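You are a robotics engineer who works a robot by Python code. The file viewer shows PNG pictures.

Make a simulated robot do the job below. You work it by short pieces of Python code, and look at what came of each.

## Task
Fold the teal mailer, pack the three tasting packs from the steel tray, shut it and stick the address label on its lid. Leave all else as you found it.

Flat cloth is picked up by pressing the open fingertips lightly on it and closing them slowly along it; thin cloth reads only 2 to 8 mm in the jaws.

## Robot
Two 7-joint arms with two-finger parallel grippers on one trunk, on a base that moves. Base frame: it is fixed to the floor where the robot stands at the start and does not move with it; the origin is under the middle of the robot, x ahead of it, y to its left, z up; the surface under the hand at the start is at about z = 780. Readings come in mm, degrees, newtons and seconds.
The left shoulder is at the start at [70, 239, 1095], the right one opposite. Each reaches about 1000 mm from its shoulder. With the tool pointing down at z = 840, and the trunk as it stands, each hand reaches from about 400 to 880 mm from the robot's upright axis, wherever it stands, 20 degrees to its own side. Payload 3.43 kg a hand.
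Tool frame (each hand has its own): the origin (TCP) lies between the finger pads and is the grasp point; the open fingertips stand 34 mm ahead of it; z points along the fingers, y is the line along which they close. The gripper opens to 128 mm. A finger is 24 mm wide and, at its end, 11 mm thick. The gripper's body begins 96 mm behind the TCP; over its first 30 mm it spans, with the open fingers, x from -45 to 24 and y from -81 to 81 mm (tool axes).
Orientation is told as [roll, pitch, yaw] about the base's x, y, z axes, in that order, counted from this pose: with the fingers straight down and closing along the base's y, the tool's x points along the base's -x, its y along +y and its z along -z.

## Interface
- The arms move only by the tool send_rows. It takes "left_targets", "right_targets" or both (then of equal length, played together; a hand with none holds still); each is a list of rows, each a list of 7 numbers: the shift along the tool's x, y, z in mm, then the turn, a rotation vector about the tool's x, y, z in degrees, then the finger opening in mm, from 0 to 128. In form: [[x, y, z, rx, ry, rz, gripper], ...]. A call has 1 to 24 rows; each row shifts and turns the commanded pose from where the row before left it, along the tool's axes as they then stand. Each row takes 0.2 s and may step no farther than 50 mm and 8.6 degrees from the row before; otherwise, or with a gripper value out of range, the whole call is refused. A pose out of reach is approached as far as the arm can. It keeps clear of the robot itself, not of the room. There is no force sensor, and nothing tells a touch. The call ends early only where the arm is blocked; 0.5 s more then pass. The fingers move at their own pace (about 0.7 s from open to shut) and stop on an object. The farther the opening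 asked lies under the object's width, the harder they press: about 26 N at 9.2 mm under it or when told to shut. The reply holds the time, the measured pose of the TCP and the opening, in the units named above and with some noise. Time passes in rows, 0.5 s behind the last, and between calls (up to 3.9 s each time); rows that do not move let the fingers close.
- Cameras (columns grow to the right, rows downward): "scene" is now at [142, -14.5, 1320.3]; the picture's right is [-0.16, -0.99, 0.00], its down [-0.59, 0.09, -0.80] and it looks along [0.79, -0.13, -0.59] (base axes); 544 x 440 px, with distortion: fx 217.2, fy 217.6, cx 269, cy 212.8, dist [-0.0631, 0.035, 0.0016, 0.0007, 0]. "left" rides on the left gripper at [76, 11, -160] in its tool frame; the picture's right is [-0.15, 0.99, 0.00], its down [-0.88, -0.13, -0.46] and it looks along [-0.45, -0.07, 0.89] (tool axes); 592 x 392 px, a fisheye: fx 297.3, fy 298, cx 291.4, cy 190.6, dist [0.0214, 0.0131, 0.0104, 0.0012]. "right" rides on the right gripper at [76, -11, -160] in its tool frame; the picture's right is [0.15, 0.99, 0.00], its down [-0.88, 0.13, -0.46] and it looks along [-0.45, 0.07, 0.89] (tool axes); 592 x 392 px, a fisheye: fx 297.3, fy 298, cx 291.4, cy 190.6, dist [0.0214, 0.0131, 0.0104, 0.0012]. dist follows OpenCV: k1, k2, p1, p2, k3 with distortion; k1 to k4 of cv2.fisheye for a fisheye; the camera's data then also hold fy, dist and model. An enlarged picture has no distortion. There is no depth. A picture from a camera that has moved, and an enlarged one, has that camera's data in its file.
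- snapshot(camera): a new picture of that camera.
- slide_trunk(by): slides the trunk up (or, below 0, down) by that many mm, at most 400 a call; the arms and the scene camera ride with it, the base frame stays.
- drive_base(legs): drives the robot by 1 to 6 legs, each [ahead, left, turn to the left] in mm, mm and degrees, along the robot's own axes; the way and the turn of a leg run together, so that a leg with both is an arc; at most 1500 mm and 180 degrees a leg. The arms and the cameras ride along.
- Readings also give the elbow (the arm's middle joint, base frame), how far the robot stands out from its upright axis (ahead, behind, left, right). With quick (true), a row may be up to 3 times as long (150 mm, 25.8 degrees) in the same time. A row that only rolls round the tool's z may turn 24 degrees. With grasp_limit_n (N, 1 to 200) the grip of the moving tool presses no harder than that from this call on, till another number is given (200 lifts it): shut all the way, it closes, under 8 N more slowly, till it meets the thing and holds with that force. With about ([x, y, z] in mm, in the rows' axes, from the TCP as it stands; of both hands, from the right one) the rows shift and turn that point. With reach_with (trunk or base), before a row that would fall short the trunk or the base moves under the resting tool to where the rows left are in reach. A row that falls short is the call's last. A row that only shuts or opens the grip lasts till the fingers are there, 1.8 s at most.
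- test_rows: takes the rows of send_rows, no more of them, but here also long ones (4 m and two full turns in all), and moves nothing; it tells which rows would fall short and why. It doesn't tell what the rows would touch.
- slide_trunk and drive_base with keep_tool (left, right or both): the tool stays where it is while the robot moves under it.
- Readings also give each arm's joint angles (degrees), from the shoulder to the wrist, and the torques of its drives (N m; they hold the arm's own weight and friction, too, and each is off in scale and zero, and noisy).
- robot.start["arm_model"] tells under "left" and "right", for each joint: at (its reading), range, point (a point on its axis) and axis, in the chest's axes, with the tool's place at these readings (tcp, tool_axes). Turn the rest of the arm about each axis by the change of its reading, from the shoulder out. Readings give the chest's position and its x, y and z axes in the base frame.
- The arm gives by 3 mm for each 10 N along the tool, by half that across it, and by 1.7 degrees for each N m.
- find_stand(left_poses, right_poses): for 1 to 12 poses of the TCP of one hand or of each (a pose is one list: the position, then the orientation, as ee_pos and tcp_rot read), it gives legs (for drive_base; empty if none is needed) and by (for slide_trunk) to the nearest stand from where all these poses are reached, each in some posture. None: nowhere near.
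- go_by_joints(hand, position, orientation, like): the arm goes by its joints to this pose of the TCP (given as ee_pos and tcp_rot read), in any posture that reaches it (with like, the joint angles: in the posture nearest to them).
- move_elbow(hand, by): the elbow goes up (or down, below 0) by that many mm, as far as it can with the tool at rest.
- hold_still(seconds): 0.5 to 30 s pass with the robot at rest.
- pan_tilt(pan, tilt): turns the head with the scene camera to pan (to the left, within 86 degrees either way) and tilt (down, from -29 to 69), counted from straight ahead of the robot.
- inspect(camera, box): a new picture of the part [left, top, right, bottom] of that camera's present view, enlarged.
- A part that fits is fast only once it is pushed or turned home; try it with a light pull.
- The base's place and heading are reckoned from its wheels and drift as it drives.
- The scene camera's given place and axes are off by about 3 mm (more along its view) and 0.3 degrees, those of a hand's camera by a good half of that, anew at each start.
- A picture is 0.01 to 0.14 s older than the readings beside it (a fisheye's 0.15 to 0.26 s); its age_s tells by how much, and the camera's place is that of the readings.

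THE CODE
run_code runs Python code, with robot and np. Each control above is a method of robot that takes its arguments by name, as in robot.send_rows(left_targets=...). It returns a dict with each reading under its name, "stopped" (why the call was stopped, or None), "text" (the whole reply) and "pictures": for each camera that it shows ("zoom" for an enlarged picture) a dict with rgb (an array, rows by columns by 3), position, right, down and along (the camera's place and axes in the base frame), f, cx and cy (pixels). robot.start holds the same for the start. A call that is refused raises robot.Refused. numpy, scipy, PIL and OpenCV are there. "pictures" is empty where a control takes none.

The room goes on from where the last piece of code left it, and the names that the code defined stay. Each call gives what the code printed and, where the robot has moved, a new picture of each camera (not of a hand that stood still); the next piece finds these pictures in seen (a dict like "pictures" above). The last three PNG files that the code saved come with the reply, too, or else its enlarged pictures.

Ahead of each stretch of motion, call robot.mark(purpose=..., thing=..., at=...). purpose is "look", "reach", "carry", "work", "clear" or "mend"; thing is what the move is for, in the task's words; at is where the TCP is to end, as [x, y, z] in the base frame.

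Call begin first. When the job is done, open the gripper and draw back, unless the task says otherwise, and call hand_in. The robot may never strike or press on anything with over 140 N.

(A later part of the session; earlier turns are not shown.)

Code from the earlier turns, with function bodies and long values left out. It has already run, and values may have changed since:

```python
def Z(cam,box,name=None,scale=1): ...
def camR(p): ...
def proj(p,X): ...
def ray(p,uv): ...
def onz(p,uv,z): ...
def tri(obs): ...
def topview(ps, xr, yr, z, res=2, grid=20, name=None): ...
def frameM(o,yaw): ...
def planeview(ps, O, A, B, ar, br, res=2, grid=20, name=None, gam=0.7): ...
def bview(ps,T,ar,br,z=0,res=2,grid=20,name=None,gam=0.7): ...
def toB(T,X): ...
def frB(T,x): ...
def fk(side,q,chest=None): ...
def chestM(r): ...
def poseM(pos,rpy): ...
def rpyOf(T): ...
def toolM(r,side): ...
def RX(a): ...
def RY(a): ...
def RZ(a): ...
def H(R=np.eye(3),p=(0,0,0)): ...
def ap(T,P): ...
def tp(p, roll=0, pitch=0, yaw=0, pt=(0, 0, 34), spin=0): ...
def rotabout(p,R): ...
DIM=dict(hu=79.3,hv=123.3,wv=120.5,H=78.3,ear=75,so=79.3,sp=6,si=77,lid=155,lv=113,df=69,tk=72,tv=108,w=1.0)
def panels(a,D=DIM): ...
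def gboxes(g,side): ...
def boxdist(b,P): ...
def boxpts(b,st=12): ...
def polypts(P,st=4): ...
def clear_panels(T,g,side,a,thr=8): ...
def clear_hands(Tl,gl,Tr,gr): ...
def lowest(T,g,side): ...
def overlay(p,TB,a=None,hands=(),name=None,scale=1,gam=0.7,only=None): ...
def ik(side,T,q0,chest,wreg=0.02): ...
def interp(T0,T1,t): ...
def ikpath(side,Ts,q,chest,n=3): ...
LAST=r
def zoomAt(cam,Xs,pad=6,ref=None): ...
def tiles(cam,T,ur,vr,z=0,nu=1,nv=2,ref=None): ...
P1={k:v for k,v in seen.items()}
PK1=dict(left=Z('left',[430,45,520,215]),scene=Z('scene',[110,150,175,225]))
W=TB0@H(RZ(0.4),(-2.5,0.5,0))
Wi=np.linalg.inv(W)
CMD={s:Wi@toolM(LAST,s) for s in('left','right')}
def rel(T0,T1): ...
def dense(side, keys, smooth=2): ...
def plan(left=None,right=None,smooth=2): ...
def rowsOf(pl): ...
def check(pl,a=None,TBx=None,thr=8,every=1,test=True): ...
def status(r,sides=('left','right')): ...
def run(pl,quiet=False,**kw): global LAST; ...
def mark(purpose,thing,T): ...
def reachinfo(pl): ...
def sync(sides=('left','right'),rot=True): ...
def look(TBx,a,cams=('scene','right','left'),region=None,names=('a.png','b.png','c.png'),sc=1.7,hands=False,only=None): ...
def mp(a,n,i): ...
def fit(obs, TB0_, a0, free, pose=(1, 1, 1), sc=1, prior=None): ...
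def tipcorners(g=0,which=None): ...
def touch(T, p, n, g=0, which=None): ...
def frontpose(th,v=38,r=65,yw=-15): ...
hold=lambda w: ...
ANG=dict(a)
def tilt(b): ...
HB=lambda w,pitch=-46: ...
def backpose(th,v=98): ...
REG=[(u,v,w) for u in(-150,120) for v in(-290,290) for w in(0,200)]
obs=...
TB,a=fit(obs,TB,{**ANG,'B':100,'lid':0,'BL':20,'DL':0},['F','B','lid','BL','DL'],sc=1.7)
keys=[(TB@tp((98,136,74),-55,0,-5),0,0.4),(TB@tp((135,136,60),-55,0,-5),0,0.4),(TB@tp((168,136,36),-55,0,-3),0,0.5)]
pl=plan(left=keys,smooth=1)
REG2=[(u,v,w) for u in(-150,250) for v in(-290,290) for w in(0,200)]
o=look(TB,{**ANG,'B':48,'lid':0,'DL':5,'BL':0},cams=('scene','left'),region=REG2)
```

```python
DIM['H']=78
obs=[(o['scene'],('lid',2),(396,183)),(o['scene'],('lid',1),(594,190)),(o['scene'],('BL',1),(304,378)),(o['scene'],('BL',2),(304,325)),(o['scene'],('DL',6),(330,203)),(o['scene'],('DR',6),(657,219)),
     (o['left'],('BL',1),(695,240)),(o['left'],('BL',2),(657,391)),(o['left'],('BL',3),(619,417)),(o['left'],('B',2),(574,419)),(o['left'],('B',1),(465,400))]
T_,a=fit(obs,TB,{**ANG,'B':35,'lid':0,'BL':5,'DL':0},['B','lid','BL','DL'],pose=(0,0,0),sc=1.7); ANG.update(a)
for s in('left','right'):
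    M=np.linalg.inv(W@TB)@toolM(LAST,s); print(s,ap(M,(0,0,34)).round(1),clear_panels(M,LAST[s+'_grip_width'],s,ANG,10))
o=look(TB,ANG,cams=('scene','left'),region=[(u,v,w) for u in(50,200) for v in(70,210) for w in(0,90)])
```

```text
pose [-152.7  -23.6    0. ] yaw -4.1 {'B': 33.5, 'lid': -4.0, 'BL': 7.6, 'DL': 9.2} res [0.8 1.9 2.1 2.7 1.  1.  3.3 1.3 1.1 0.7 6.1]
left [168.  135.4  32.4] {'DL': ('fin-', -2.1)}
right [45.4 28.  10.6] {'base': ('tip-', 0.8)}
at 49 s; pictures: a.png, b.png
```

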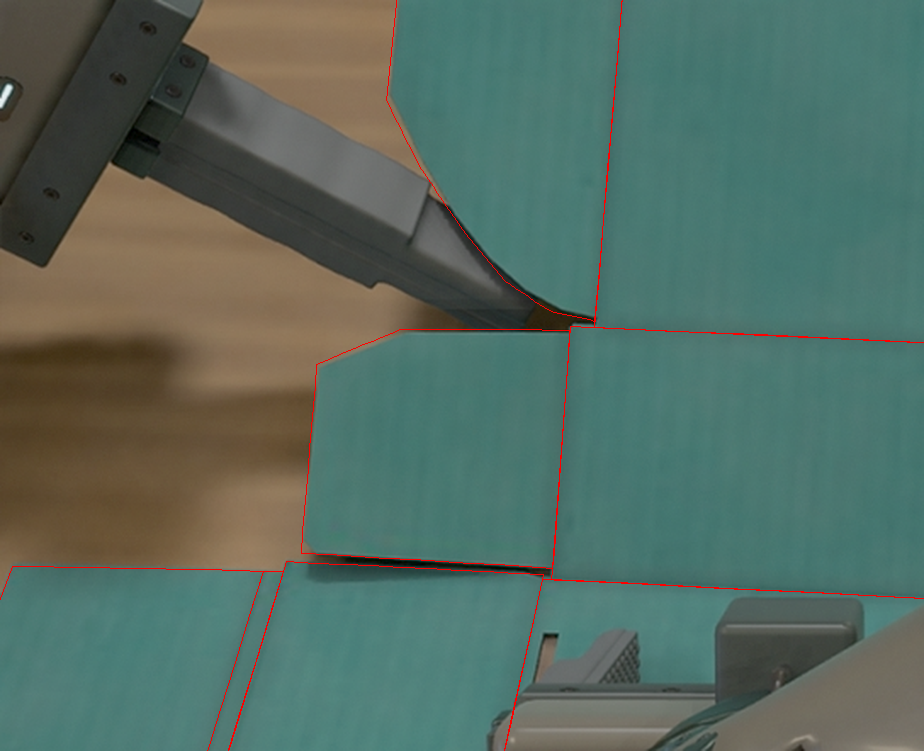

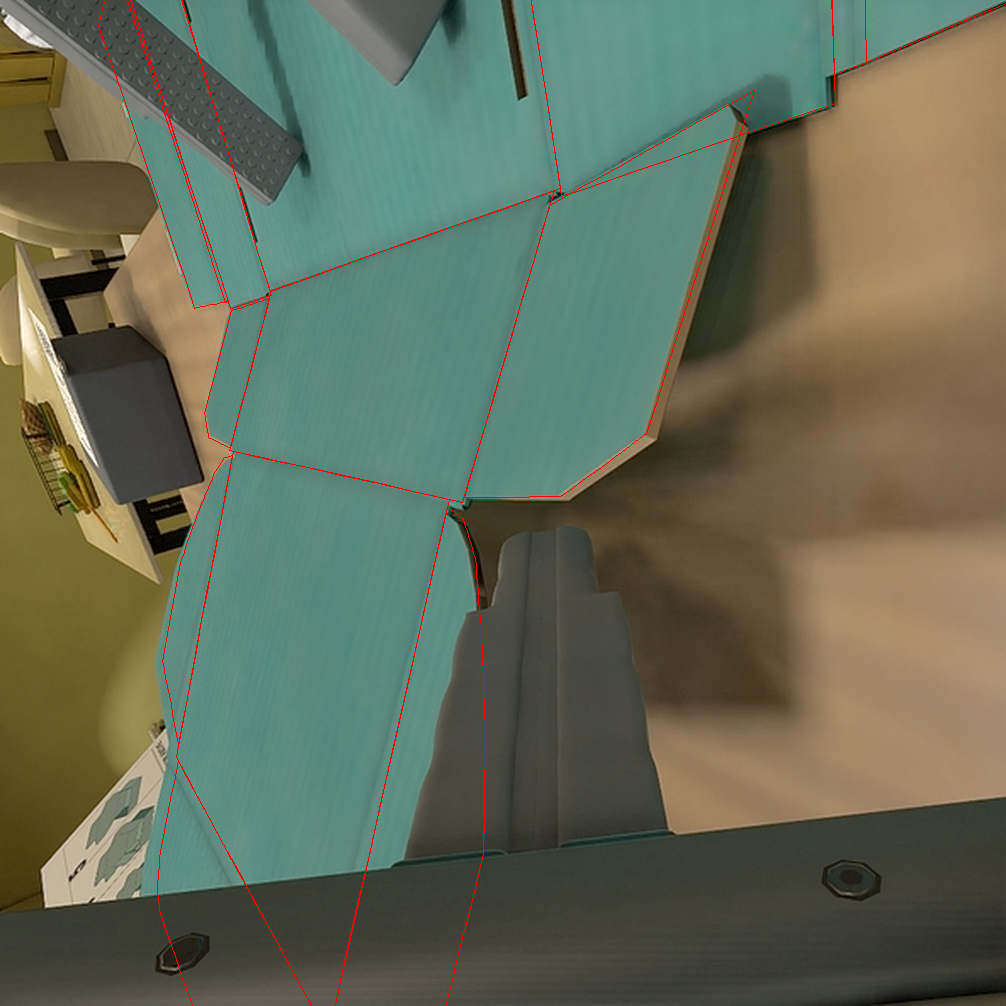

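```python
sync(('left',),rot=False)
def wallpinch(th,v,g,h=60,gap=0,gam=25,TBx=None):
    t=np.radians(th); e=np.array([np.cos(t),0,np.sin(t)]); n=np.array([np.sin(t),0,-np.cos(t)]); vv=np.array([0,1.,0]); c,s=np.cos(np.radians(gam)),np.sin(np.radians(gam))
    z=-c*vv-s*e; x=-c*e+s*vv; y=np.cross(z,x); R=np.stack([x,y,z],1)
    P=np.array([79.3,v,1])+h*e+(1+gap)*n
    return (TB if TBx is None else TBx)@H(R,P-R@np.array([0,g/2,34]))
T1=wallpinch(32,207,84,66,6)
print(lowest(T1,84,'left'), ap(T1,boxpts(gboxes(84,'left')['body'],1000)).round())
pl=plan(left=[(TB@tp((170,170,30),-57,0,-3),0,0.4),(TB@tp((168,205,34),-60,0,0),10,0.4),(T1,84,1.2)])
check(pl,{**ANG,'B':28},TB,thr=6); print([min(lowest(T,g,'left').values()) for T,g in pl['left']])
# tray rim height from earlier views
bview([P1['left'],PK1['left']],W,(-100,330),(290,580),15,2,20,'a.png'); bview([P1['scene'],PK1['scene']],W,(-100,330),(290,580),15,2,20,'b.png');
```

```text
{'tip+': 14.9, 'tip-': 95.5, 'fin+': 20.2, 'fin-': 105.8, 'body': 26.4, 'neck': 55.7, 'wrist': 54.3, 'cam': 30.6} [[ 53. 315. 185.]
 [ 31. 270. 173.]
 [  2. 348. 151.]
 [-20. 303. 140.]
 [124. 310.  71.]
 [102. 265.  60.]
 [ 73. 342.  38.]
 [ 51. 298.  26.]]
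left rows 10 max step 18.0 max turn 7.6
hands (123.8, 'tip-', 'tip+', 0)
left hand would fall short: row 9, 10 (row 9: joint 6 at its end (1 is at the shoulder); short by 3.0 mm and 4.0 degrees; the last pose is in reach with the trunk moved by -50.0 mm; with reach_with the robot looks for a place from which the rows are in reach)
[22.0, 21.3, 20.5, 20.5, 18.9, 17.5, 16.3, 15.3, 14.8, 14.9]
at 49 s; pictures: scene, a.png, b.png
```

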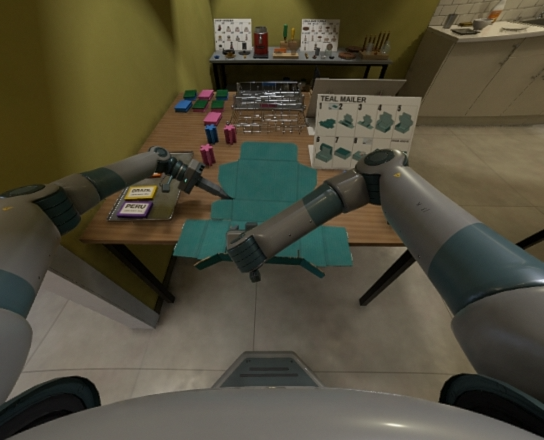

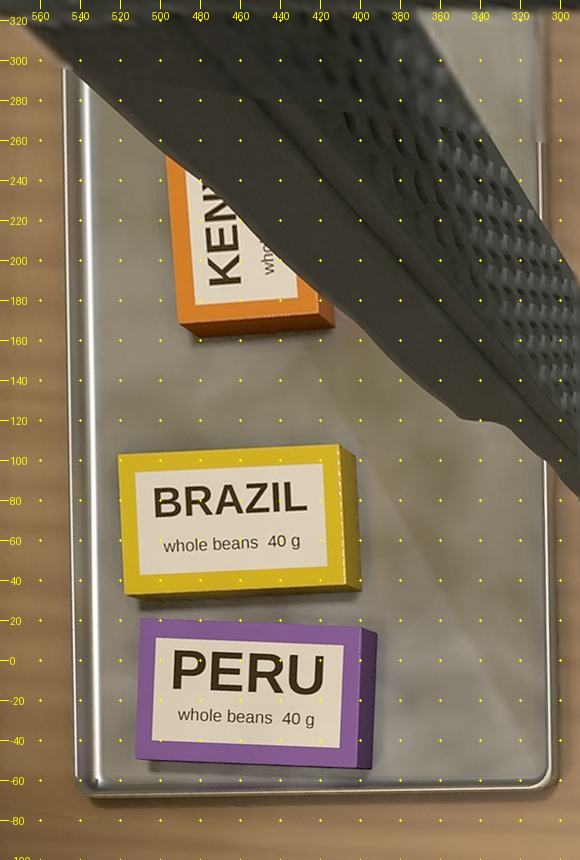

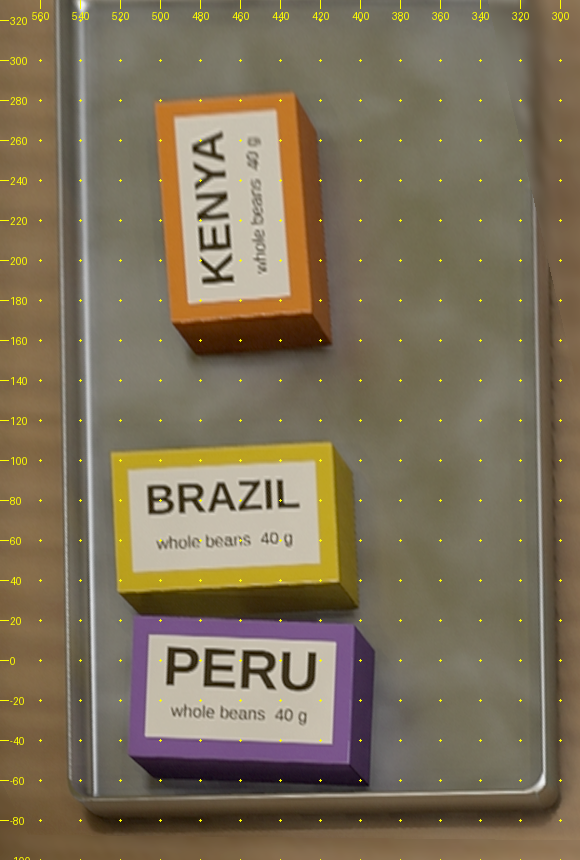

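```python
C0=Wi@chestM(LAST)
for du in (70,100):
    ch=H(p=(du,0,0))@C0; print('forward',du)
    ikpath('left',[('now',CMD['left']),('out',T1),('in',wallpinch(32,90,84,62,4)),('up',wallpinch(85,88,3,60)),('final',wallpinch(85,88,3,60,TBx=H(p=(-115,0,0))))],np.array(LAST['left_joint angles']),ch)
    B=H(p=(-115,0,0))
    ikpath('right',[('now',CMD['right']),('upr',B@tp((-60,-60,110),15,-10)),('fear',B@tp((-150,-170,25),45)),('fear2',B@tp((-55,-65,25),45)),('bear',B@tp((100,-175,25),45)),('side0',B@tp((-62,-260,-15),45)),('side1',B@tp((0,-120,0),0))],np.array(LAST['right_joint angles']),ch)
```

```text
forward 70
left now [ 68.  45. -88.  78. 136. -58.   2.] err 0.0 elbow [-229.  478.  289.]
left out [ 59.  39. -75.  51. 148. -99. -51.] err 0.0 elbow [-224.  445.  240.]
left in [ 58.  36. -75.  64. 147. -84. -44.] err 0.0 elbow [-217.  423.  225.]
left up [ 49.  50. -67.  97. 128. -54. -74.] err 0.0 elbow [-298.  509.  226.]
left final [ 49.  51. -65.  92. 129. -55. -75.] err 0.0 elbow [-301.  514.  230.]
right now [  74.    3. -117.  123. -155.  106.  -53.] err 0.0 elbow [-129. -270.  283.]
right upr [  84.   29.  -93.  137. -112.   78.  -73.] err 0.0 elbow [-152. -461.  374.]
right fear [  64.   68. -102.  138. -104.   32. -117.] err 0.0 elbow [-372. -663.  324.]
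right fear2 [  67.   48.  -97.  125. -105.   36. -107.] err 0.0 elbow [-255. -575.  289.]
right bear [  66.   49.  -84.   96.  -68.   50. -151.] err 0.0 elbow [-263. -583.  291.]
right side0 [  55.   70.  -88.  116.  -71.   40. -157.] err 0.0 elbow [-395. -670.  313.]
right side1 [  75.   28.  -95.  115. -107.   85.  -92.] err 0.0 elbow [-160. -453.  310.]
forward 100
left now [ 67.  48. -89.  85. 134. -54.   4.] err 0.0 elbow [-216.  497.  292.]
left out [ 57.  44. -75.  61. 148. -94. -49.] err 0.0 elbow [-220.  474.  240.]
left in [ 56.  40. -76.  73. 147. -79. -42.] err 0.0 elbow [-206.  447.  224.]
left up [ 47.  53. -67. 102. 127. -51. -73.] err 0.0 elbow [-285.  523.  230.]
left final [ 47.  54. -66.  98. 129. -52. -74.] err 0.0 elbow [-290.  529.  234.]
right now [  72.    1. -118.  126. -155.  111.  -50.] err 0.0 elbow [-103. -257.  270.]
right upr [  82.   28.  -92.  141. -113.   82.  -68.] err 0.0 elbow [-120. -453.  360.]
right fear [  66.   69. -108.  142. -113.   30. -111.] err 0.0 elbow [-349. -668.  330.]
right fear2 [  68.   49. -101.  130. -113.   34.  -99.] err 0.0 elbow [-227. -580.  295.]
right bear [  67.   52.  -89.  102.  -69.   46. -149.] err 0.0 elbow [-245. -598.  303.]
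right side0 [  57.   73.  -93.  121.  -73.   36. -156.] err 0.0 elbow [-378. -677.  326.]
right side1 [  75.   28.  -97.  120. -108.   85.  -87.] err 0.0 elbow [-131. -455.  311.]
at 49 s; pictures: none, as the robot has not moved
```

```python
mark('reach','teal mailer back wall',T1)
r=robot.drive_base(legs=[[70,0,0]],keep_tool='both'); LAST=r; status(r); print(r['robot x, y, heading'])
sync(('left',),rot=False)
pl=plan(left=[(TB@tp((170,170,30),-57,0,-3),0,0.4),(TB@tp((168,205,34),-60,0,0),10,0.4),(T1,84,1.2)])
rr=rowsOf(pl); t=robot.test_rows(left_targets=rr['left'])['text']; print(t)
if 'short' not in t and not r['stopped']: run(pl)
o=look(TB,ANG,cams=('scene','left'),region=REG2)
```

```text
left tip [ 21.6 101.5  34. ] err [-2.9  2.   1.7] [-0.2 -0.5  0. ] g 0.0 q [ 67.  46. -87.  79. 135. -58.   2.] tq [25.79, 5.04, 11.44, 0.33, 0.58, -0.19, 0.0] elb [-234.  478.  288.]
right tip [-107.6    1.9   11.3] err [-0.   0.2  7.1] [-0.  -1.1  0.1] g 111.9 q [  75.    2. -117.  124. -155.  107.  -52.] tq [18.29, -2.68, 4.59, 1.8, 2.67, -1.83, 0.02] elb [-130. -266.  289.]
t 51.1 stopped None chest z 1195.3
[90.5, 256.1, -13.0]
every row is in reach
left tip [-22.8 173.8  62.7] err [-1.3 -0.8 -2.9] [-0.1 -0.4 -0.1] g 83.8 q [  57.   39.  -68.   52.  143. -100.  -49.] tq [27.09, 5.32, 8.39, 0.72, 0.72, -0.36, -0.16] elb [-229.  443.  230.]
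right tip [-107.4    1.3   11.8] err [ 0.1 -0.4  7.6] [-0.  -1.2  0.1] g 111.9 q [  75.    2. -117.  124. -155.  108.  -52.] tq [27.31, -3.76, 10.43, 2.01, -0.5, -0.01, 0.02] elb [-130. -266.  289.]
t 53.7 stopped None chest z 1193.8
at 54 s; pictures: scene, left, a.png, b.png
```

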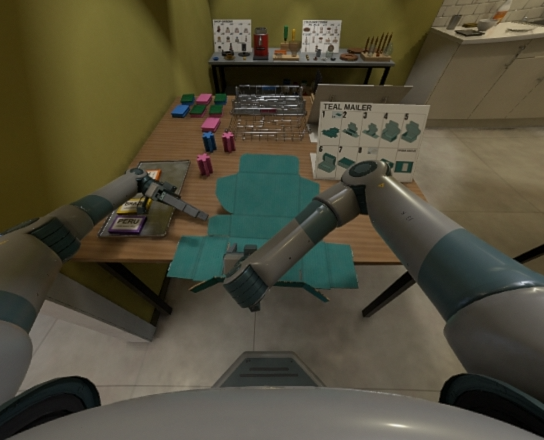

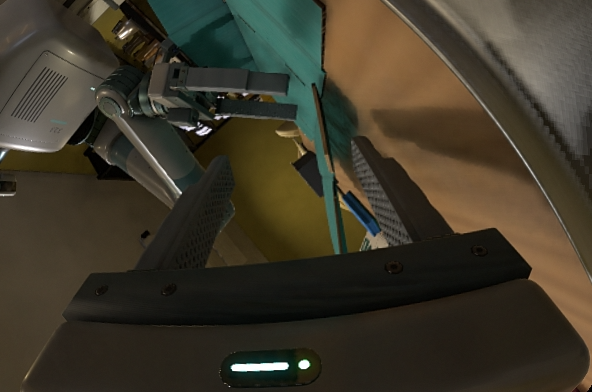

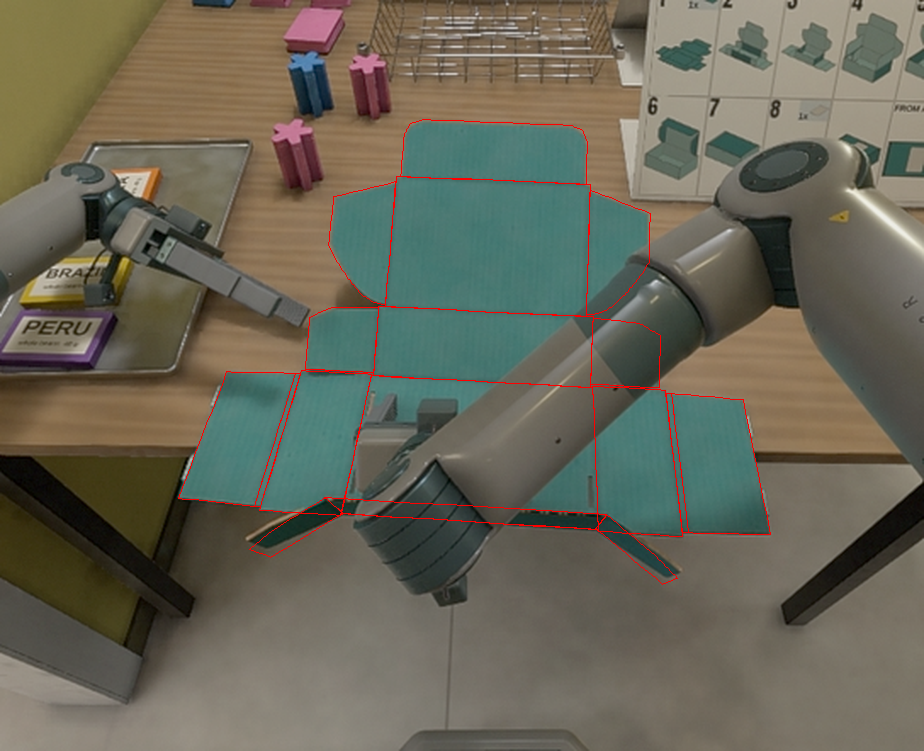

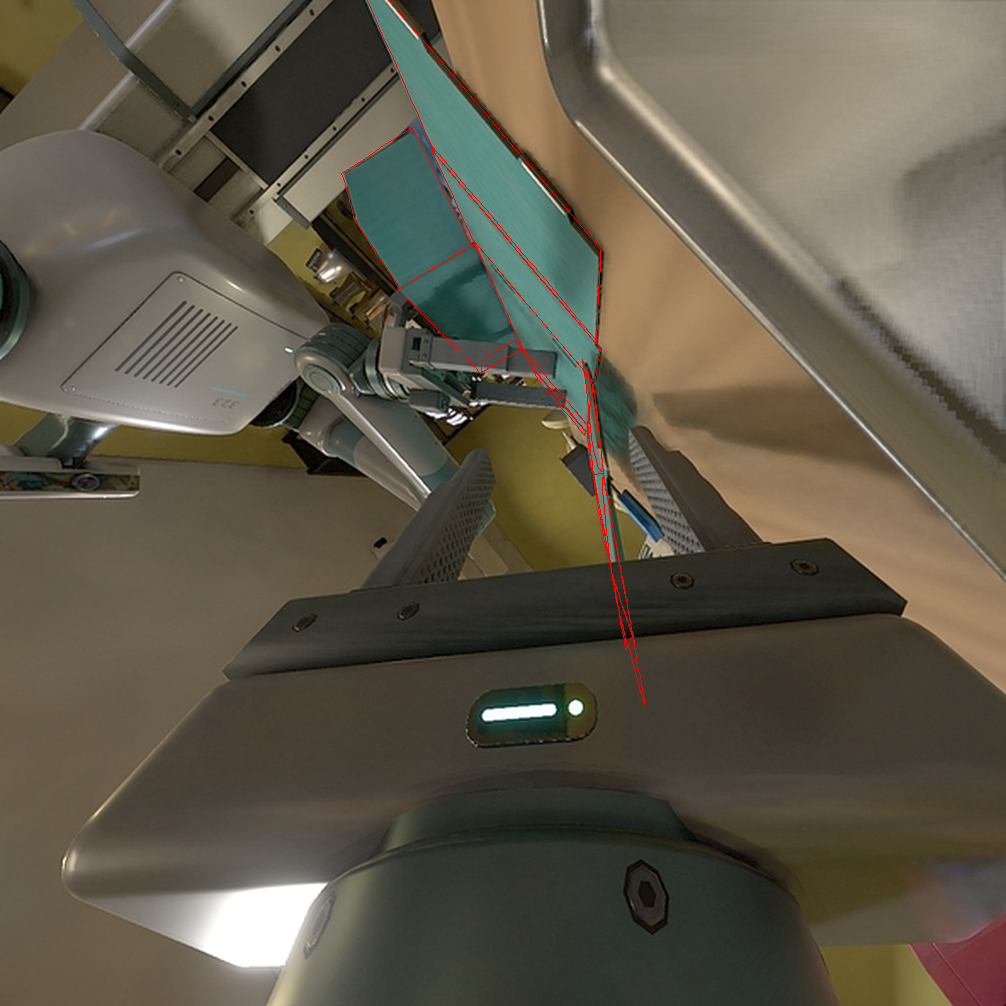

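```python
sync(rot=False); ANG.update(B=32.5)
Tc=CMD['right'].copy(); Tc[2,3]-=8
keysL=[(wallpinch(32,150,84,64,5),84,0.5),(wallpinch(32,90,84,62,4),84,0.6)]
for th,g in ((38,82),(46,72),(54,60),(62,48),(70,36),(78,24),(84,14)): keysL.append((wallpinch(th,89,g,60,0),g,0.25))
keysL+=[(wallpinch(84,89,2,60,0),0,0.5),(None,0,0.4)]
pl=plan(left=keysL,right=[(Tc,112,0.6)],smooth=1); check(pl)
print([min(lowest(T,g,'left').values()) for T,g in pl['left']])
print(clear_panels(np.linalg.inv(TB)@pl['left'][5][0],84,'left',ANG,10),clear_panels(np.linalg.inv(TB)@pl['left'][-1][0],2,'left',{**ANG,'B':84,'lid':0,'BL':0,'DL':0},10))
```

```text
left rows 19 max step 22.2 max turn 6.3
right rows 19 max step 2.7 max turn 0.0
hands (38.0, 'tip-', 'tip+', 12)
every row is in reach
[13.1, 14.2, 14.7, 14.6, 14.6, 16.9, 22.5, 27.4, 32.1, 35.2, 36.0, 37.2, 39.0, 40.8, 41.5, 41.3, 41.0, 41.0, 41.0]
{'B': ('tip+', 2.0), 'BL': ('tip+', 2.0), 'lid': ('tip+', 1.4), 'DL': ('tip+', 1.4)} {'B': ('tip+', 1.0), 'BL': ('tip+', 1.0), 'lid': ('tip+', 1.0), 'DL': ('fin+', 1.0)}
at 54 s; pictures: scene
```

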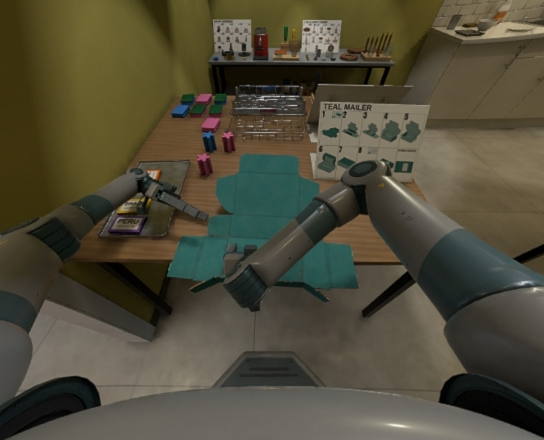

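```python
keysL=[(wallpinch(32,150,84,66,8),84,0.5),(wallpinch(32,90,84,64,7),84,0.6),(wallpinch(33,89,84,61,1),84,0.25)]
for th,g in ((39,82),(46,72),(54,60),(62,48),(70,36),(78,24),(84,14)): keysL.append((wallpinch(th,89,g,60,0),g,0.25))
keysL+=[(wallpinch(84,89,2,60,0),0,0.5),(None,0,0.4)]
pl=plan(left=keysL,right=[(Tc,112,0.6)],smooth=1)
print(min(min(lowest(T,g,'left').values()) for T,g in pl['left']))
mark('work','teal mailer back wall',pl['left'][-1][0]); run(pl)
ANG.update(B=84,lid=0,BL=0,DL=0)
o=look(TB,ANG,cams=('scene','left'),region=REG)
```

```text
12.5
left tip [-59.5  58.4  60.5] err [ 1.4 -0.7 -0.2] [ 0.  -0.1  0.2] g 2.7 q [ 45.  49. -60.  96. 124. -58. -71.] tq [21.95, 8.82, 10.89, 1.14, 0.18, 0.27, -0.49] elb [-306.  495.  212.]
right tip [-105.9    3.2   10.7] err [1.1 1.9 6.5] [-0.  -2.1  0.2] g 111.9 q [  78.   -1. -121.  123. -153.  106.  -47.] tq [18.2, -2.55, 3.77, 1.94, 2.63, -2.19, 0.09] elb [-124. -248.  312.]
t 57.8 stopped None chest z 1194.5
at 58 s; pictures: scene, left, a.png, b.png
```

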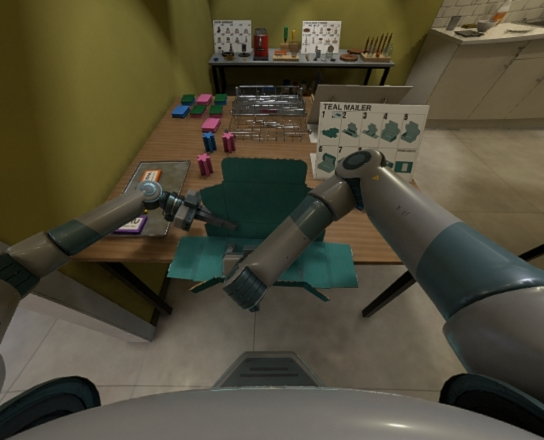

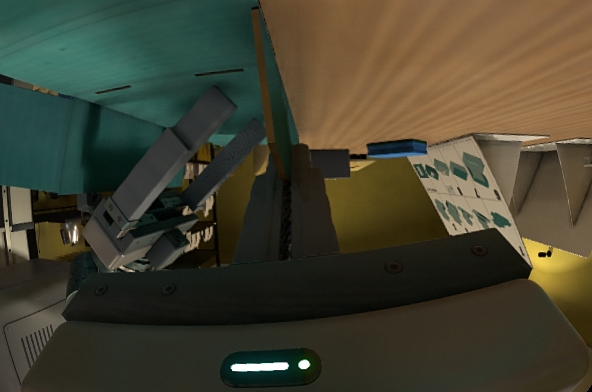

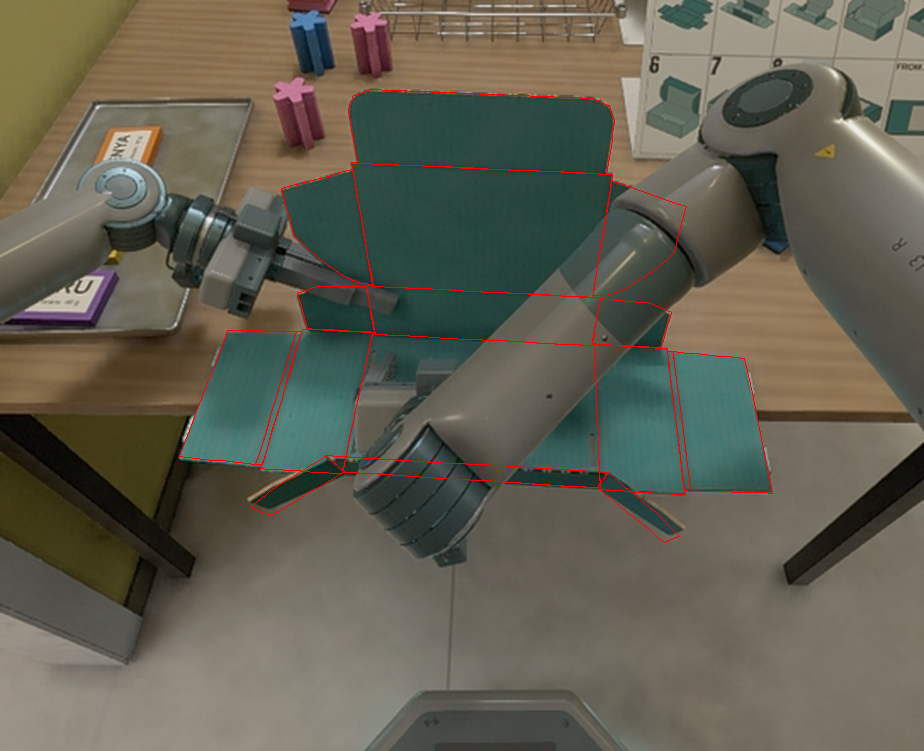

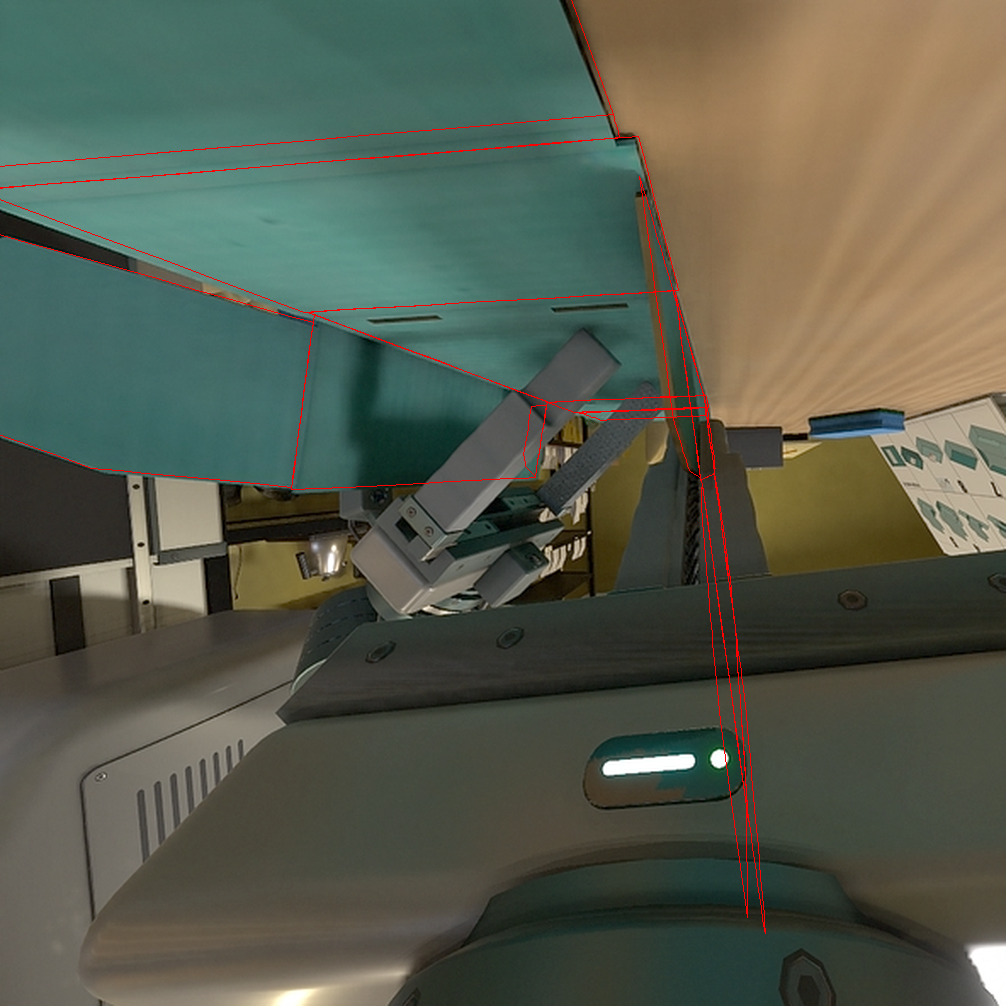

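```python
DIM['w']=1.3
def earframe(wall,side,a):
    # returns hinge foot, up, radial and outer normal of the ear, box frame
    s=1 if wall=='B' else -1; t=1 if side=='L' else -1; th=np.radians(a[wall]); e=np.radians(a[wall+side])
    up=np.array([s*np.cos(th),0,np.sin(th)]); nin=np.array([-s*np.sin(th),0,np.cos(th)]); out=np.array([0,t,0.])
    rad=np.cos(e)*out+np.sin(e)*nin; nrm=np.sin(e)*out-np.cos(e)*nin
    return np.array([s*79.3,t*120.5,1.3]),up,rad,nrm
def standoff(T,n,pts,g,side,want=1.3,keys=('tip+','tip-','fin+','fin-')):
    gb=gboxes(g,side); 
    def dist(d):
        Q=ap(np.linalg.inv(H(p=d*n)@T),pts); return min(boxdist(gb[k],Q).min() for k in keys)
    d=70.
    for _ in range(80):
        e=dist(d)-want
        if e<0.05: break
        d-=e
    return H(p=d*n)@T
def earpose(wall,side,e,a,r=54,h=24,roll=45,yaw=0,pitch=0,gap=0):
    a={**a,wall+side:e}; o_,up,rad,nrm=earframe(wall,side,a); t=1 if side=='L' else -1
    T=tp(o_+h*up+r*rad,-t*roll,pitch,yaw)
    return standoff(T,nrm,polypts(panels(a)[wall+side],3),0,'left' if t>0 else 'right',1.3+gap)
TBn=H(RZ(-1),(-115,0,0))
for e in (0,30,60,90,120,150,172):
    yw=np.interp(e,[0,90,172],[-4,0,8]); T=earpose('B','R',e,ANG,h=28,roll=48,yaw=yw)
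    print(e,ap(T,(0,0,34)).round(),clear_panels(T,0,'right',{**ANG,'BR':e},12))
for e in (-36,0,30,60,90,120,150,176):
    T=earpose('F','R',e,ANG,roll=45,yaw=np.interp(e,[-36,30,120,176],[12,5,0,-6]))
    print(e,ap(T,(0,0,34)).round(),clear_panels(T,0,'right',{**ANG,'FR':e,'BR':80},12))
```

```text
0 [ 100. -174.   27.] {'BR': ('tip+', 1.3)}
30 [  69. -175.   31.] {'BR': ('tip+', 1.7)}
60 [  42. -159.   33.] {'BR': ('tip+', 0.7)}
90 [  29. -129.   35.] {'BR': ('tip+', 1.3)}
120 [  29. -105.   35.] {'BR': ('tip+', 1.8)}
150 [ 43. -81.  33.] {'BR': ('tip+', 1.5), 'DR': ('body', -5.2)}
172 [ 61. -69.  31.] {'B': ('fin-', 4.6), 'BR': ('tip-', 1.2), 'lid': ('body', 3.2), 'DR': ('body', -25.0)}
-36 [-159. -131.    9.] {'FR': ('fin-', 1.3)}
0 [-108. -174.   20.] {'FR': ('fin+', 1.3)}
30 [ -72. -175.   27.] {'FR': ('tip+', 1.8)}
60 [ -45. -160.   33.] {'FR': ('tip+', 1.8)}
90 [ -32. -130.   36.] {'FR': ('tip+', 1.4)}
120 [ -32. -104.   36.] {'FR': ('tip+', 1.8)}
150 [-46. -81.  33.] {'FR': ('tip+', 1.7)}
176 [-67. -68.  29.] {'F': ('tip-', 4.4), 'FR': ('tip-', 1.3)}
at 58 s; pictures: none, as the robot has not moved
```

```python
def bear(e,side='R',gap=0,a=None):
    t=1 if side=='L' else -1
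    return earpose('B',side,e,a or ANG,h=28,roll=48,yaw=t*np.interp(e,[0,90,172],[-3,4,12]),pitch=np.interp(e,[0,70,172],[0,0,-12]),gap=gap)
def fear(e,side='R',gap=0,a=None):
    t=1 if side=='L' else -1
    return earpose('F',side,e,a or ANG,h=26,roll=45,yaw=t*np.interp(e,[-36,20,110,176],[14,6,0,-8]),gap=gap)
for e in (0,60,120,150,172): T=bear(e); print(e,ap(T,(0,0,34)).round(),clear_panels(T,0,'right',{**ANG,'BR':e},15))
for e in (-36,-15,0,60,150,176): T=fear(e); print(e,ap(T,(0,0,34)).round(),clear_panels(T,0,'right',{**ANG,'FR':e,'BR':80},15))
GRIPL=np.linalg.inv(TB)@CMD['left']
Tc=CMD['right'].copy(); Tc[2,3]+=14
keysR=[(Tc,112,0.3),(TB@tp((25,5,60),5,-30),90,0.5),(TBn@tp((5,-70,105),20,-12),50,0.7),(TBn@tp((40,-190,85),42,-2),10,0.8),(TBn@tp((85,-222,42),48,0,2),0,0.4),(TBn@tp((108,-205,30),48,0,3),0,0.3),(TBn@bear(0,gap=4),0,0.3)]
keysL=[(None,0,0.7),(interp(TB,TBn,0.15)@GRIPL,0,0.3),(interp(TB,TBn,0.9)@GRIPL,0,0.7),(TBn@GRIPL,0,0.3)]
pl=plan(left=keysL,right=keysR); reachinfo(pl); check(pl)
for i,(T,g) in enumerate(pl['right']):
    Tb=pl['left'][i][0]@np.linalg.inv(GRIPL); print(i,clear_panels(np.linalg.inv(Tb)@T,g,'right',ANG,12))
```

```text
0 [  98. -174.   28.] {'BR': ('tip+', 1.3)}
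60 [  42. -159.   33.] {'BR': ('tip+', 0.7)}
120 [  30. -103.   35.] {'BR': ('tip+', 1.3)}
150 [ 44. -80.  33.] {'BR': ('tip+', 1.9)}
172 [ 63. -69.  31.] {'B': ('tip-', 7.5), 'BR': ('tip+', 1.6)}
-36 [-140. -146.   15.] {'FR': ('fin+', 1.3)}
-15 [-120. -167.   19.] {'FR': ('tip+', 1.3)}
0 [-102. -174.   23.] {'FR': ('tip+', 1.3)}
60 [ -46. -160.   35.] {'FR': ('tip+', 1.9)}
150 [-47. -81.  35.] {'FR': ('tip+', 2.1)}
176 [-69. -68.  30.] {'F': ('tip-', 4.4), 'FR': ('tip-', 1.6)}
left shoulder-wrist 569.0 592.0
right shoulder-wrist 381.0 586.0
left rows 17 max step 9.1 max turn 0.7
right rows 17 max step 34.7 max turn 6.7
hands (38.6, 'tip-', 'tip+', 2)
every row is in reach
0 {'base': ('tip-', 2.7)}
1 {}
2 {}
3 {}
4 {}
5 {}
6 {}
7 {}
8 {}
9 {}
10 {}
11 {}
12 {'BR': ('tip+', 11.9)}
13 {}
14 {'BR': ('tip+', 9.1)}
15 {'BR': ('tip+', 9.9)}
16 {'BR': ('tip+', 5.3)}
at 58 s; pictures: scene
```

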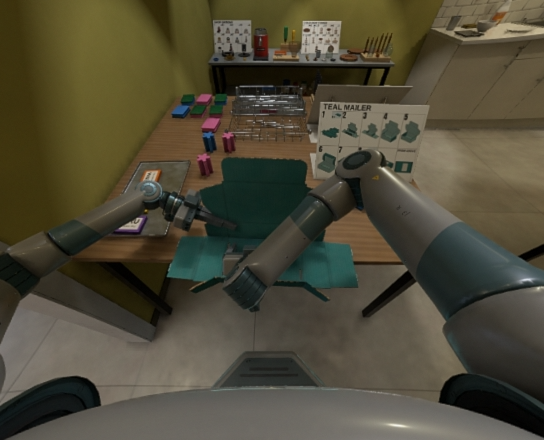

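```python
mark('reach','teal mailer right back ear',pl['right'][-1][0]); run(pl); TB=TBn.copy()
o=look(TB,ANG,cams=('scene','right'),region=REG,hands=True)
```

```text
left tip [-25.   87.   62.6] err [ 2.8 -0.5  1.9] [ 0.1 -0.2  0.1] g 2.7 q [ 45.  49. -58.  91. 126. -60. -73.] tq [21.02, 11.1, 10.73, 1.83, 0.48, 0.17, -0.15] elb [-303.  502.  213.]
right tip [ -12.8 -175.7   26.6] err [ 3.2  0.5 -0.6] [ 0.1 -1.1  0.1] g 0.2 q [  74.   49.  -98.   94.  -54.   44. -164.] tq [33.02, -0.3, 13.34, 1.56, 0.56, -0.39, 0.1] elb [-252. -587.  326.]
t 62.4 stopped None chest z 1195.6
at 62 s; pictures: scene, right, left, a.png, b.png
```

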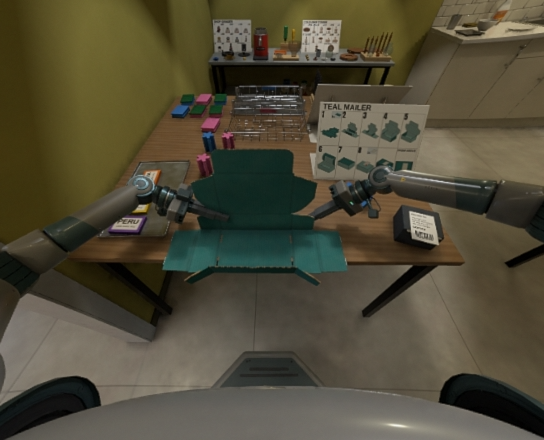

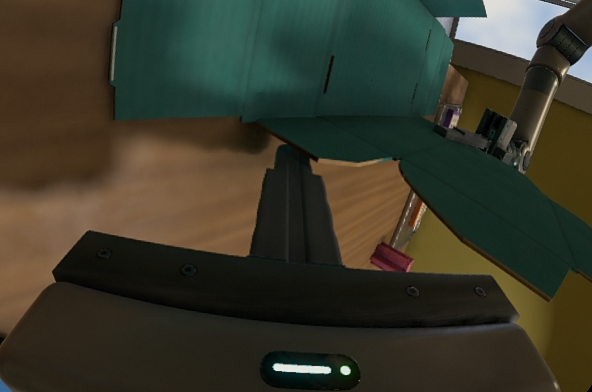

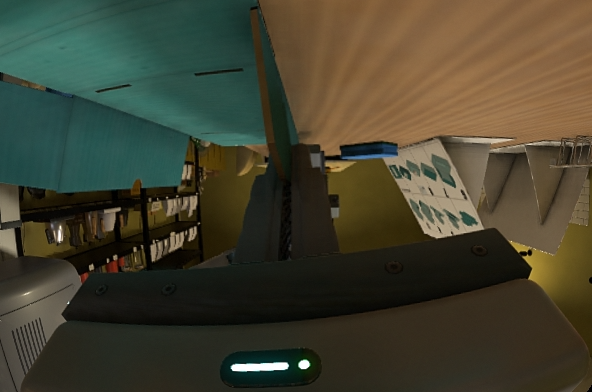

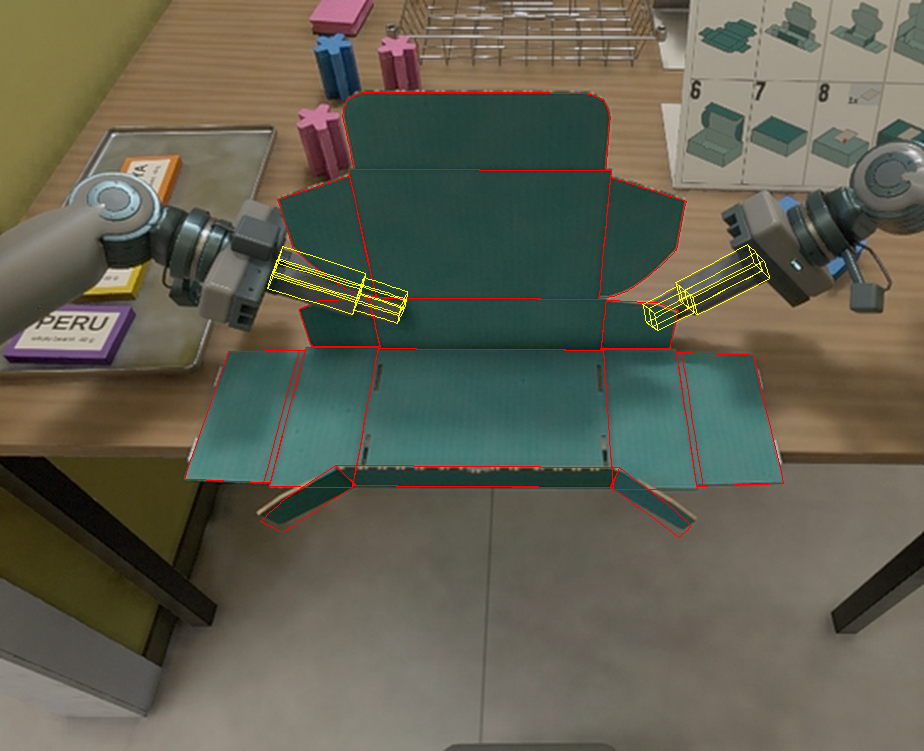

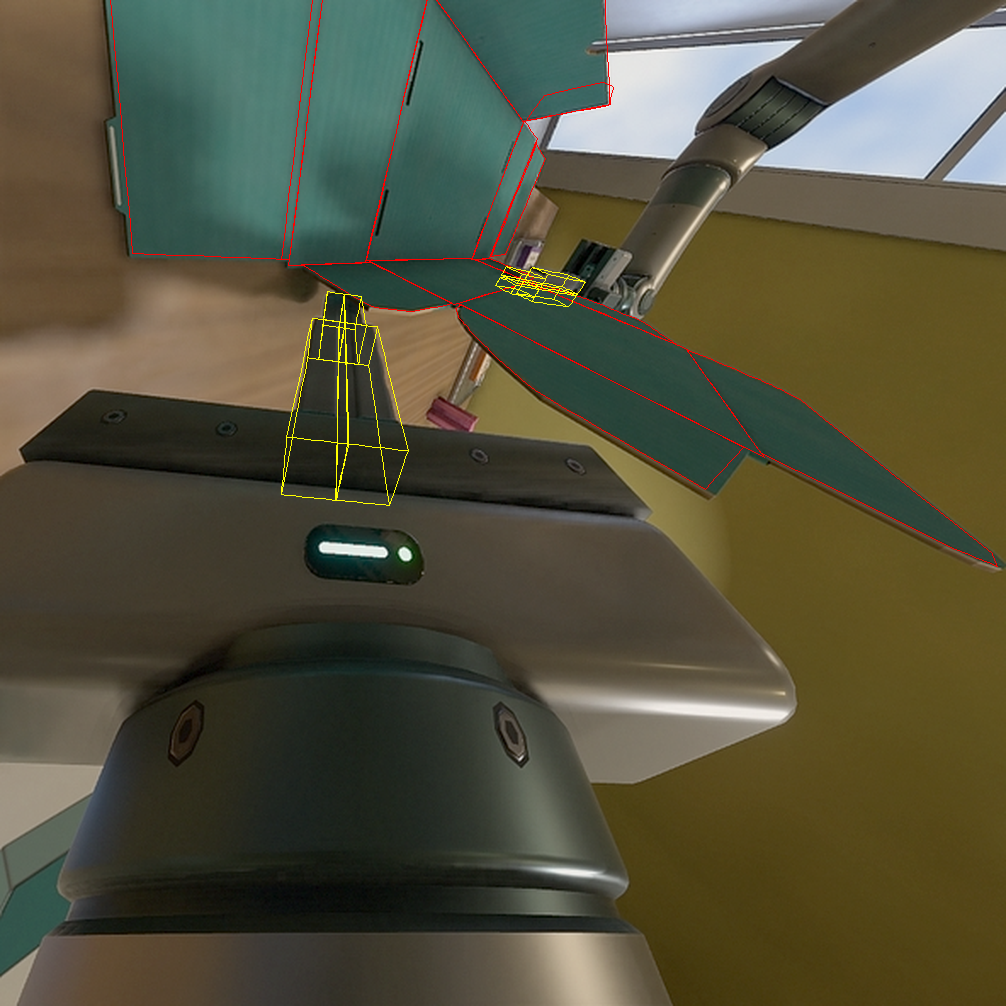

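```python
sync(('right',))
def safe(pl):
    k=int(np.ceil(len(next(iter(pl.values())))/24)); kw={}
    for s,v in pl.items():
        n=len(v); idx=sorted(set(list(range(n-1,-1,-k)))); T0=CMD[s]; rr=[]
        for i in idx: rr.append([float(x) for x in rel(T0,v[i][0])]+[v[i][1]]); T0=v[i][0]
        kw[s+'_targets']=rr
    t=robot.test_rows(**kw)['text']; print(t); return 'short' not in t
keys=[(TB@bear(e),0,0.2) for e in (0,18,38,58,78,98,118,138,155,167,172)]+[(None,0,0.5)]+[(TB@bear(e),0,0.2) for e in (155,130,104,80)]+[(TB@bear(60,gap=8),0,0.3)]
pl=plan(right=keys,smooth=1)
if safe(pl):
    mark('work','teal mailer right back ear',TB@bear(172)); run(pl)
    REGR=[(u,v,w) for u in(-130,110) for v in(-290,0) for w in(0,90)]
    o=look(TB,{**ANG,'BR':80},cams=('scene','right'),region=REGR)
```

```text
every row is in reach
left tip [-25.4  87.2  62.6] err [ 2.5 -0.3  1.9] [ 0.1 -0.2 -0.2] g 2.7 q [ 45.  49. -58.  90. 126. -60. -73.] tq [21.92, 8.7, 10.91, 2.17, 0.75, 0.0, -0.25] elb [-303.  502.  213.]
right tip [ -74.6 -167.6   33.7] err [-3.4 -0.1  0.9] [ 0.   0.1 -0.1] g 0.2 q [  78.   55. -107.  110.  -62.   31. -150.] tq [28.05, -0.39, 13.72, 1.66, 0.34, -0.42, 0.0] elb [-275. -616.  350.]
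t 66.7 stopped None chest z 1195.8
at 67 s; pictures: scene, right, a.png, b.png
```

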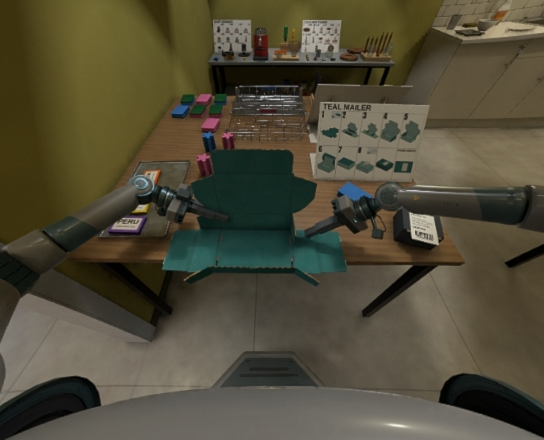

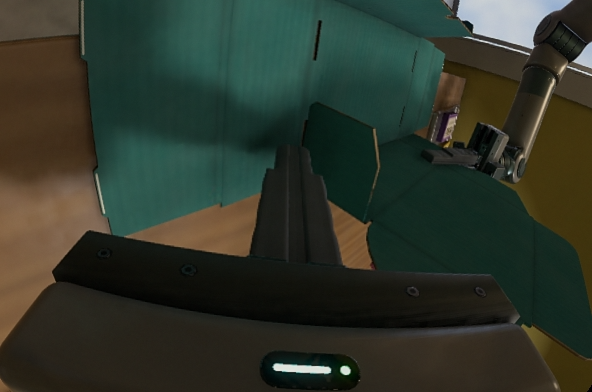

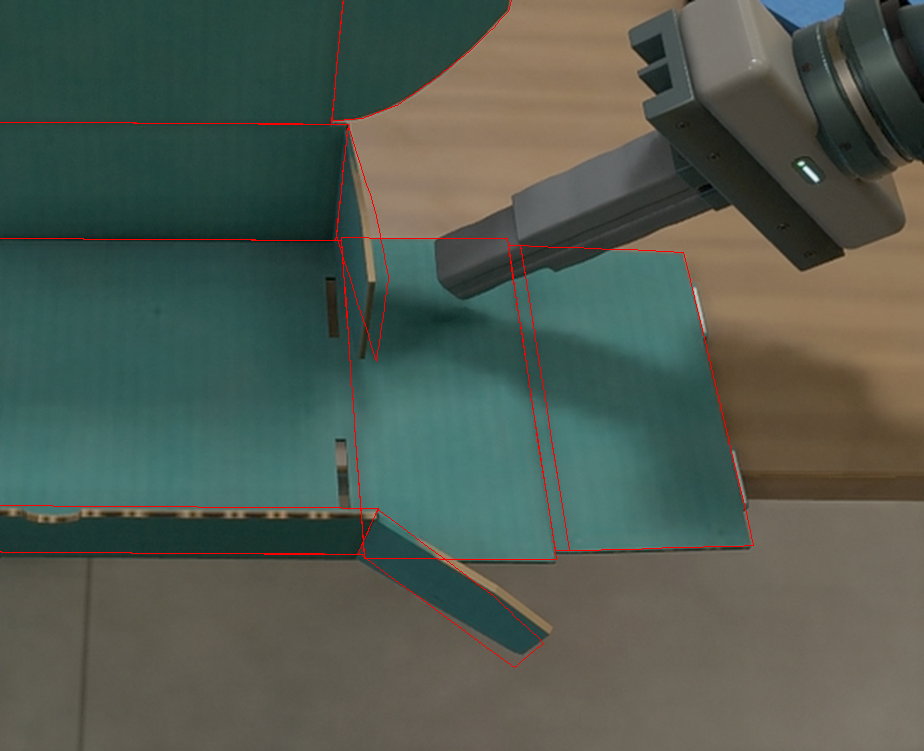

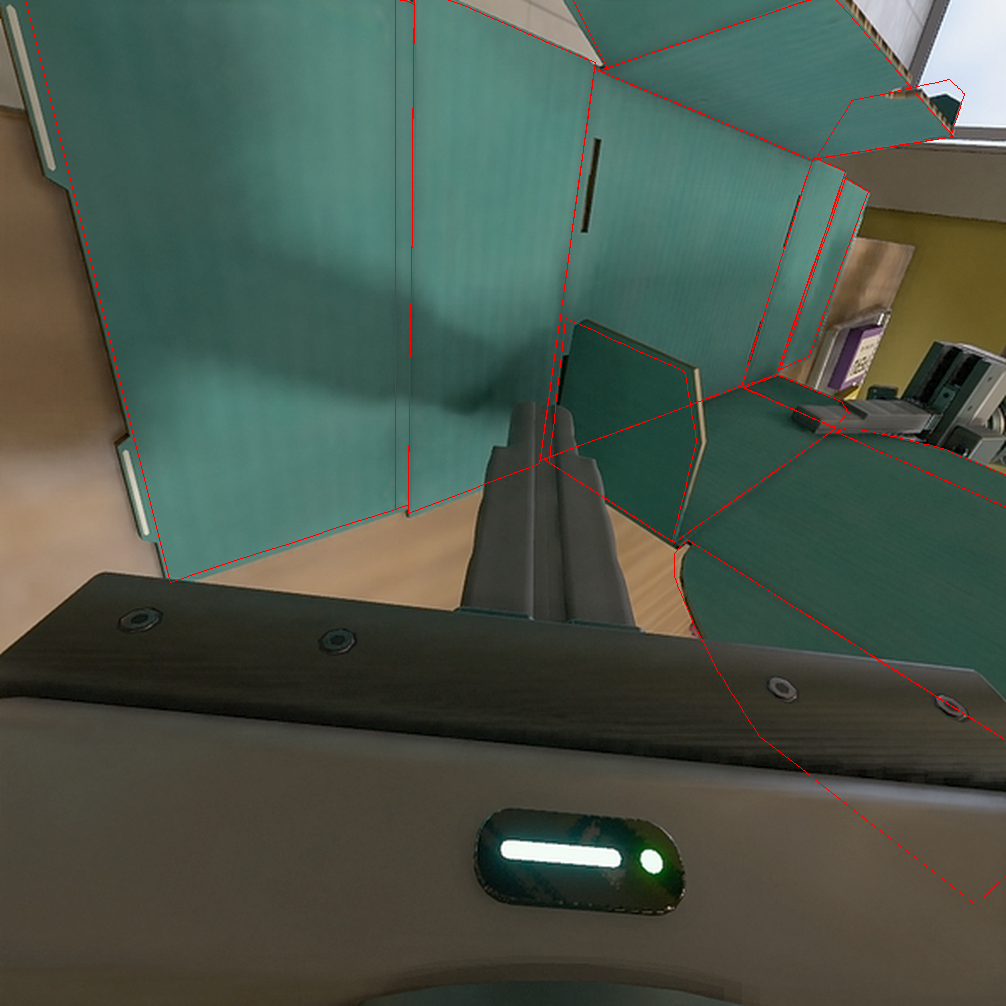

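```python
ANG.update(BR=85,FR=-32,FL=-32,F=77)
rs=robot.snapshot(camera='right'); print([k for k in rs.keys()])
def camM(p): return H(camR(p),p['position'])
MOUNT={s:np.linalg.inv(toolM(robot.start,s))@camM(robot.start['pictures'][s]) for s in('left','right')}
def nowtool(s): return Wi@camM(robot.snapshot(camera=s)['pictures'][s])@np.linalg.inv(MOUNT[s])
for s in('left','right'): print(s,(nowtool(s)[:3,3]-CMD[s][:3,3]).round(1))
def sync2(sides=('left','right')):
    for s in sides: CMD[s]=H(CMD[s][:3,:3],nowtool(s)[:3,3])
sync2(('right',))
keys=[(TB@tp((-40,-200,36),46,0,-6),0,0.5),(TB@tp((-120,-215,30),45,0,-12),0,0.5),(TB@tp((-156,-195,24),45,0,-14),0,0.3),(TB@fear(-32,gap=7),0,0.3)]
n0=7
keys+=[(TB@fear(e),0,0.2) for e in (-22,-2,18,38,58,78,98,118,138,155,169,178)]+[(None,0,0.7)]+[(TB@fear(e),0,0.2) for e in (158,132,106,82)]+[(TB@fear(58,gap=8),0,0.3)]
pl=plan(right=keys,smooth=1); reachinfo(pl)
for i in range(9): print(i,clear_panels(np.linalg.inv(TB)@pl['right'][i][0],0,'right',ANG,12))
safe(pl)
```

```text
['stopped', 'text', 'taken', 'pictures']
left [ 0.2 -1.3  2. ]
right [-3.5 -1.   1. ]
right shoulder-wrist 312.0 472.0
0 {}
1 {}
2 {}
3 {}
4 {}
5 {}
6 {'FR': ('tip+', 11.9)}
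7 {'FR': ('fin+', 6.7)}
8 {'FR': ('tip+', -5.4)}
every row is in reach
at 67 s; pictures: scene
```

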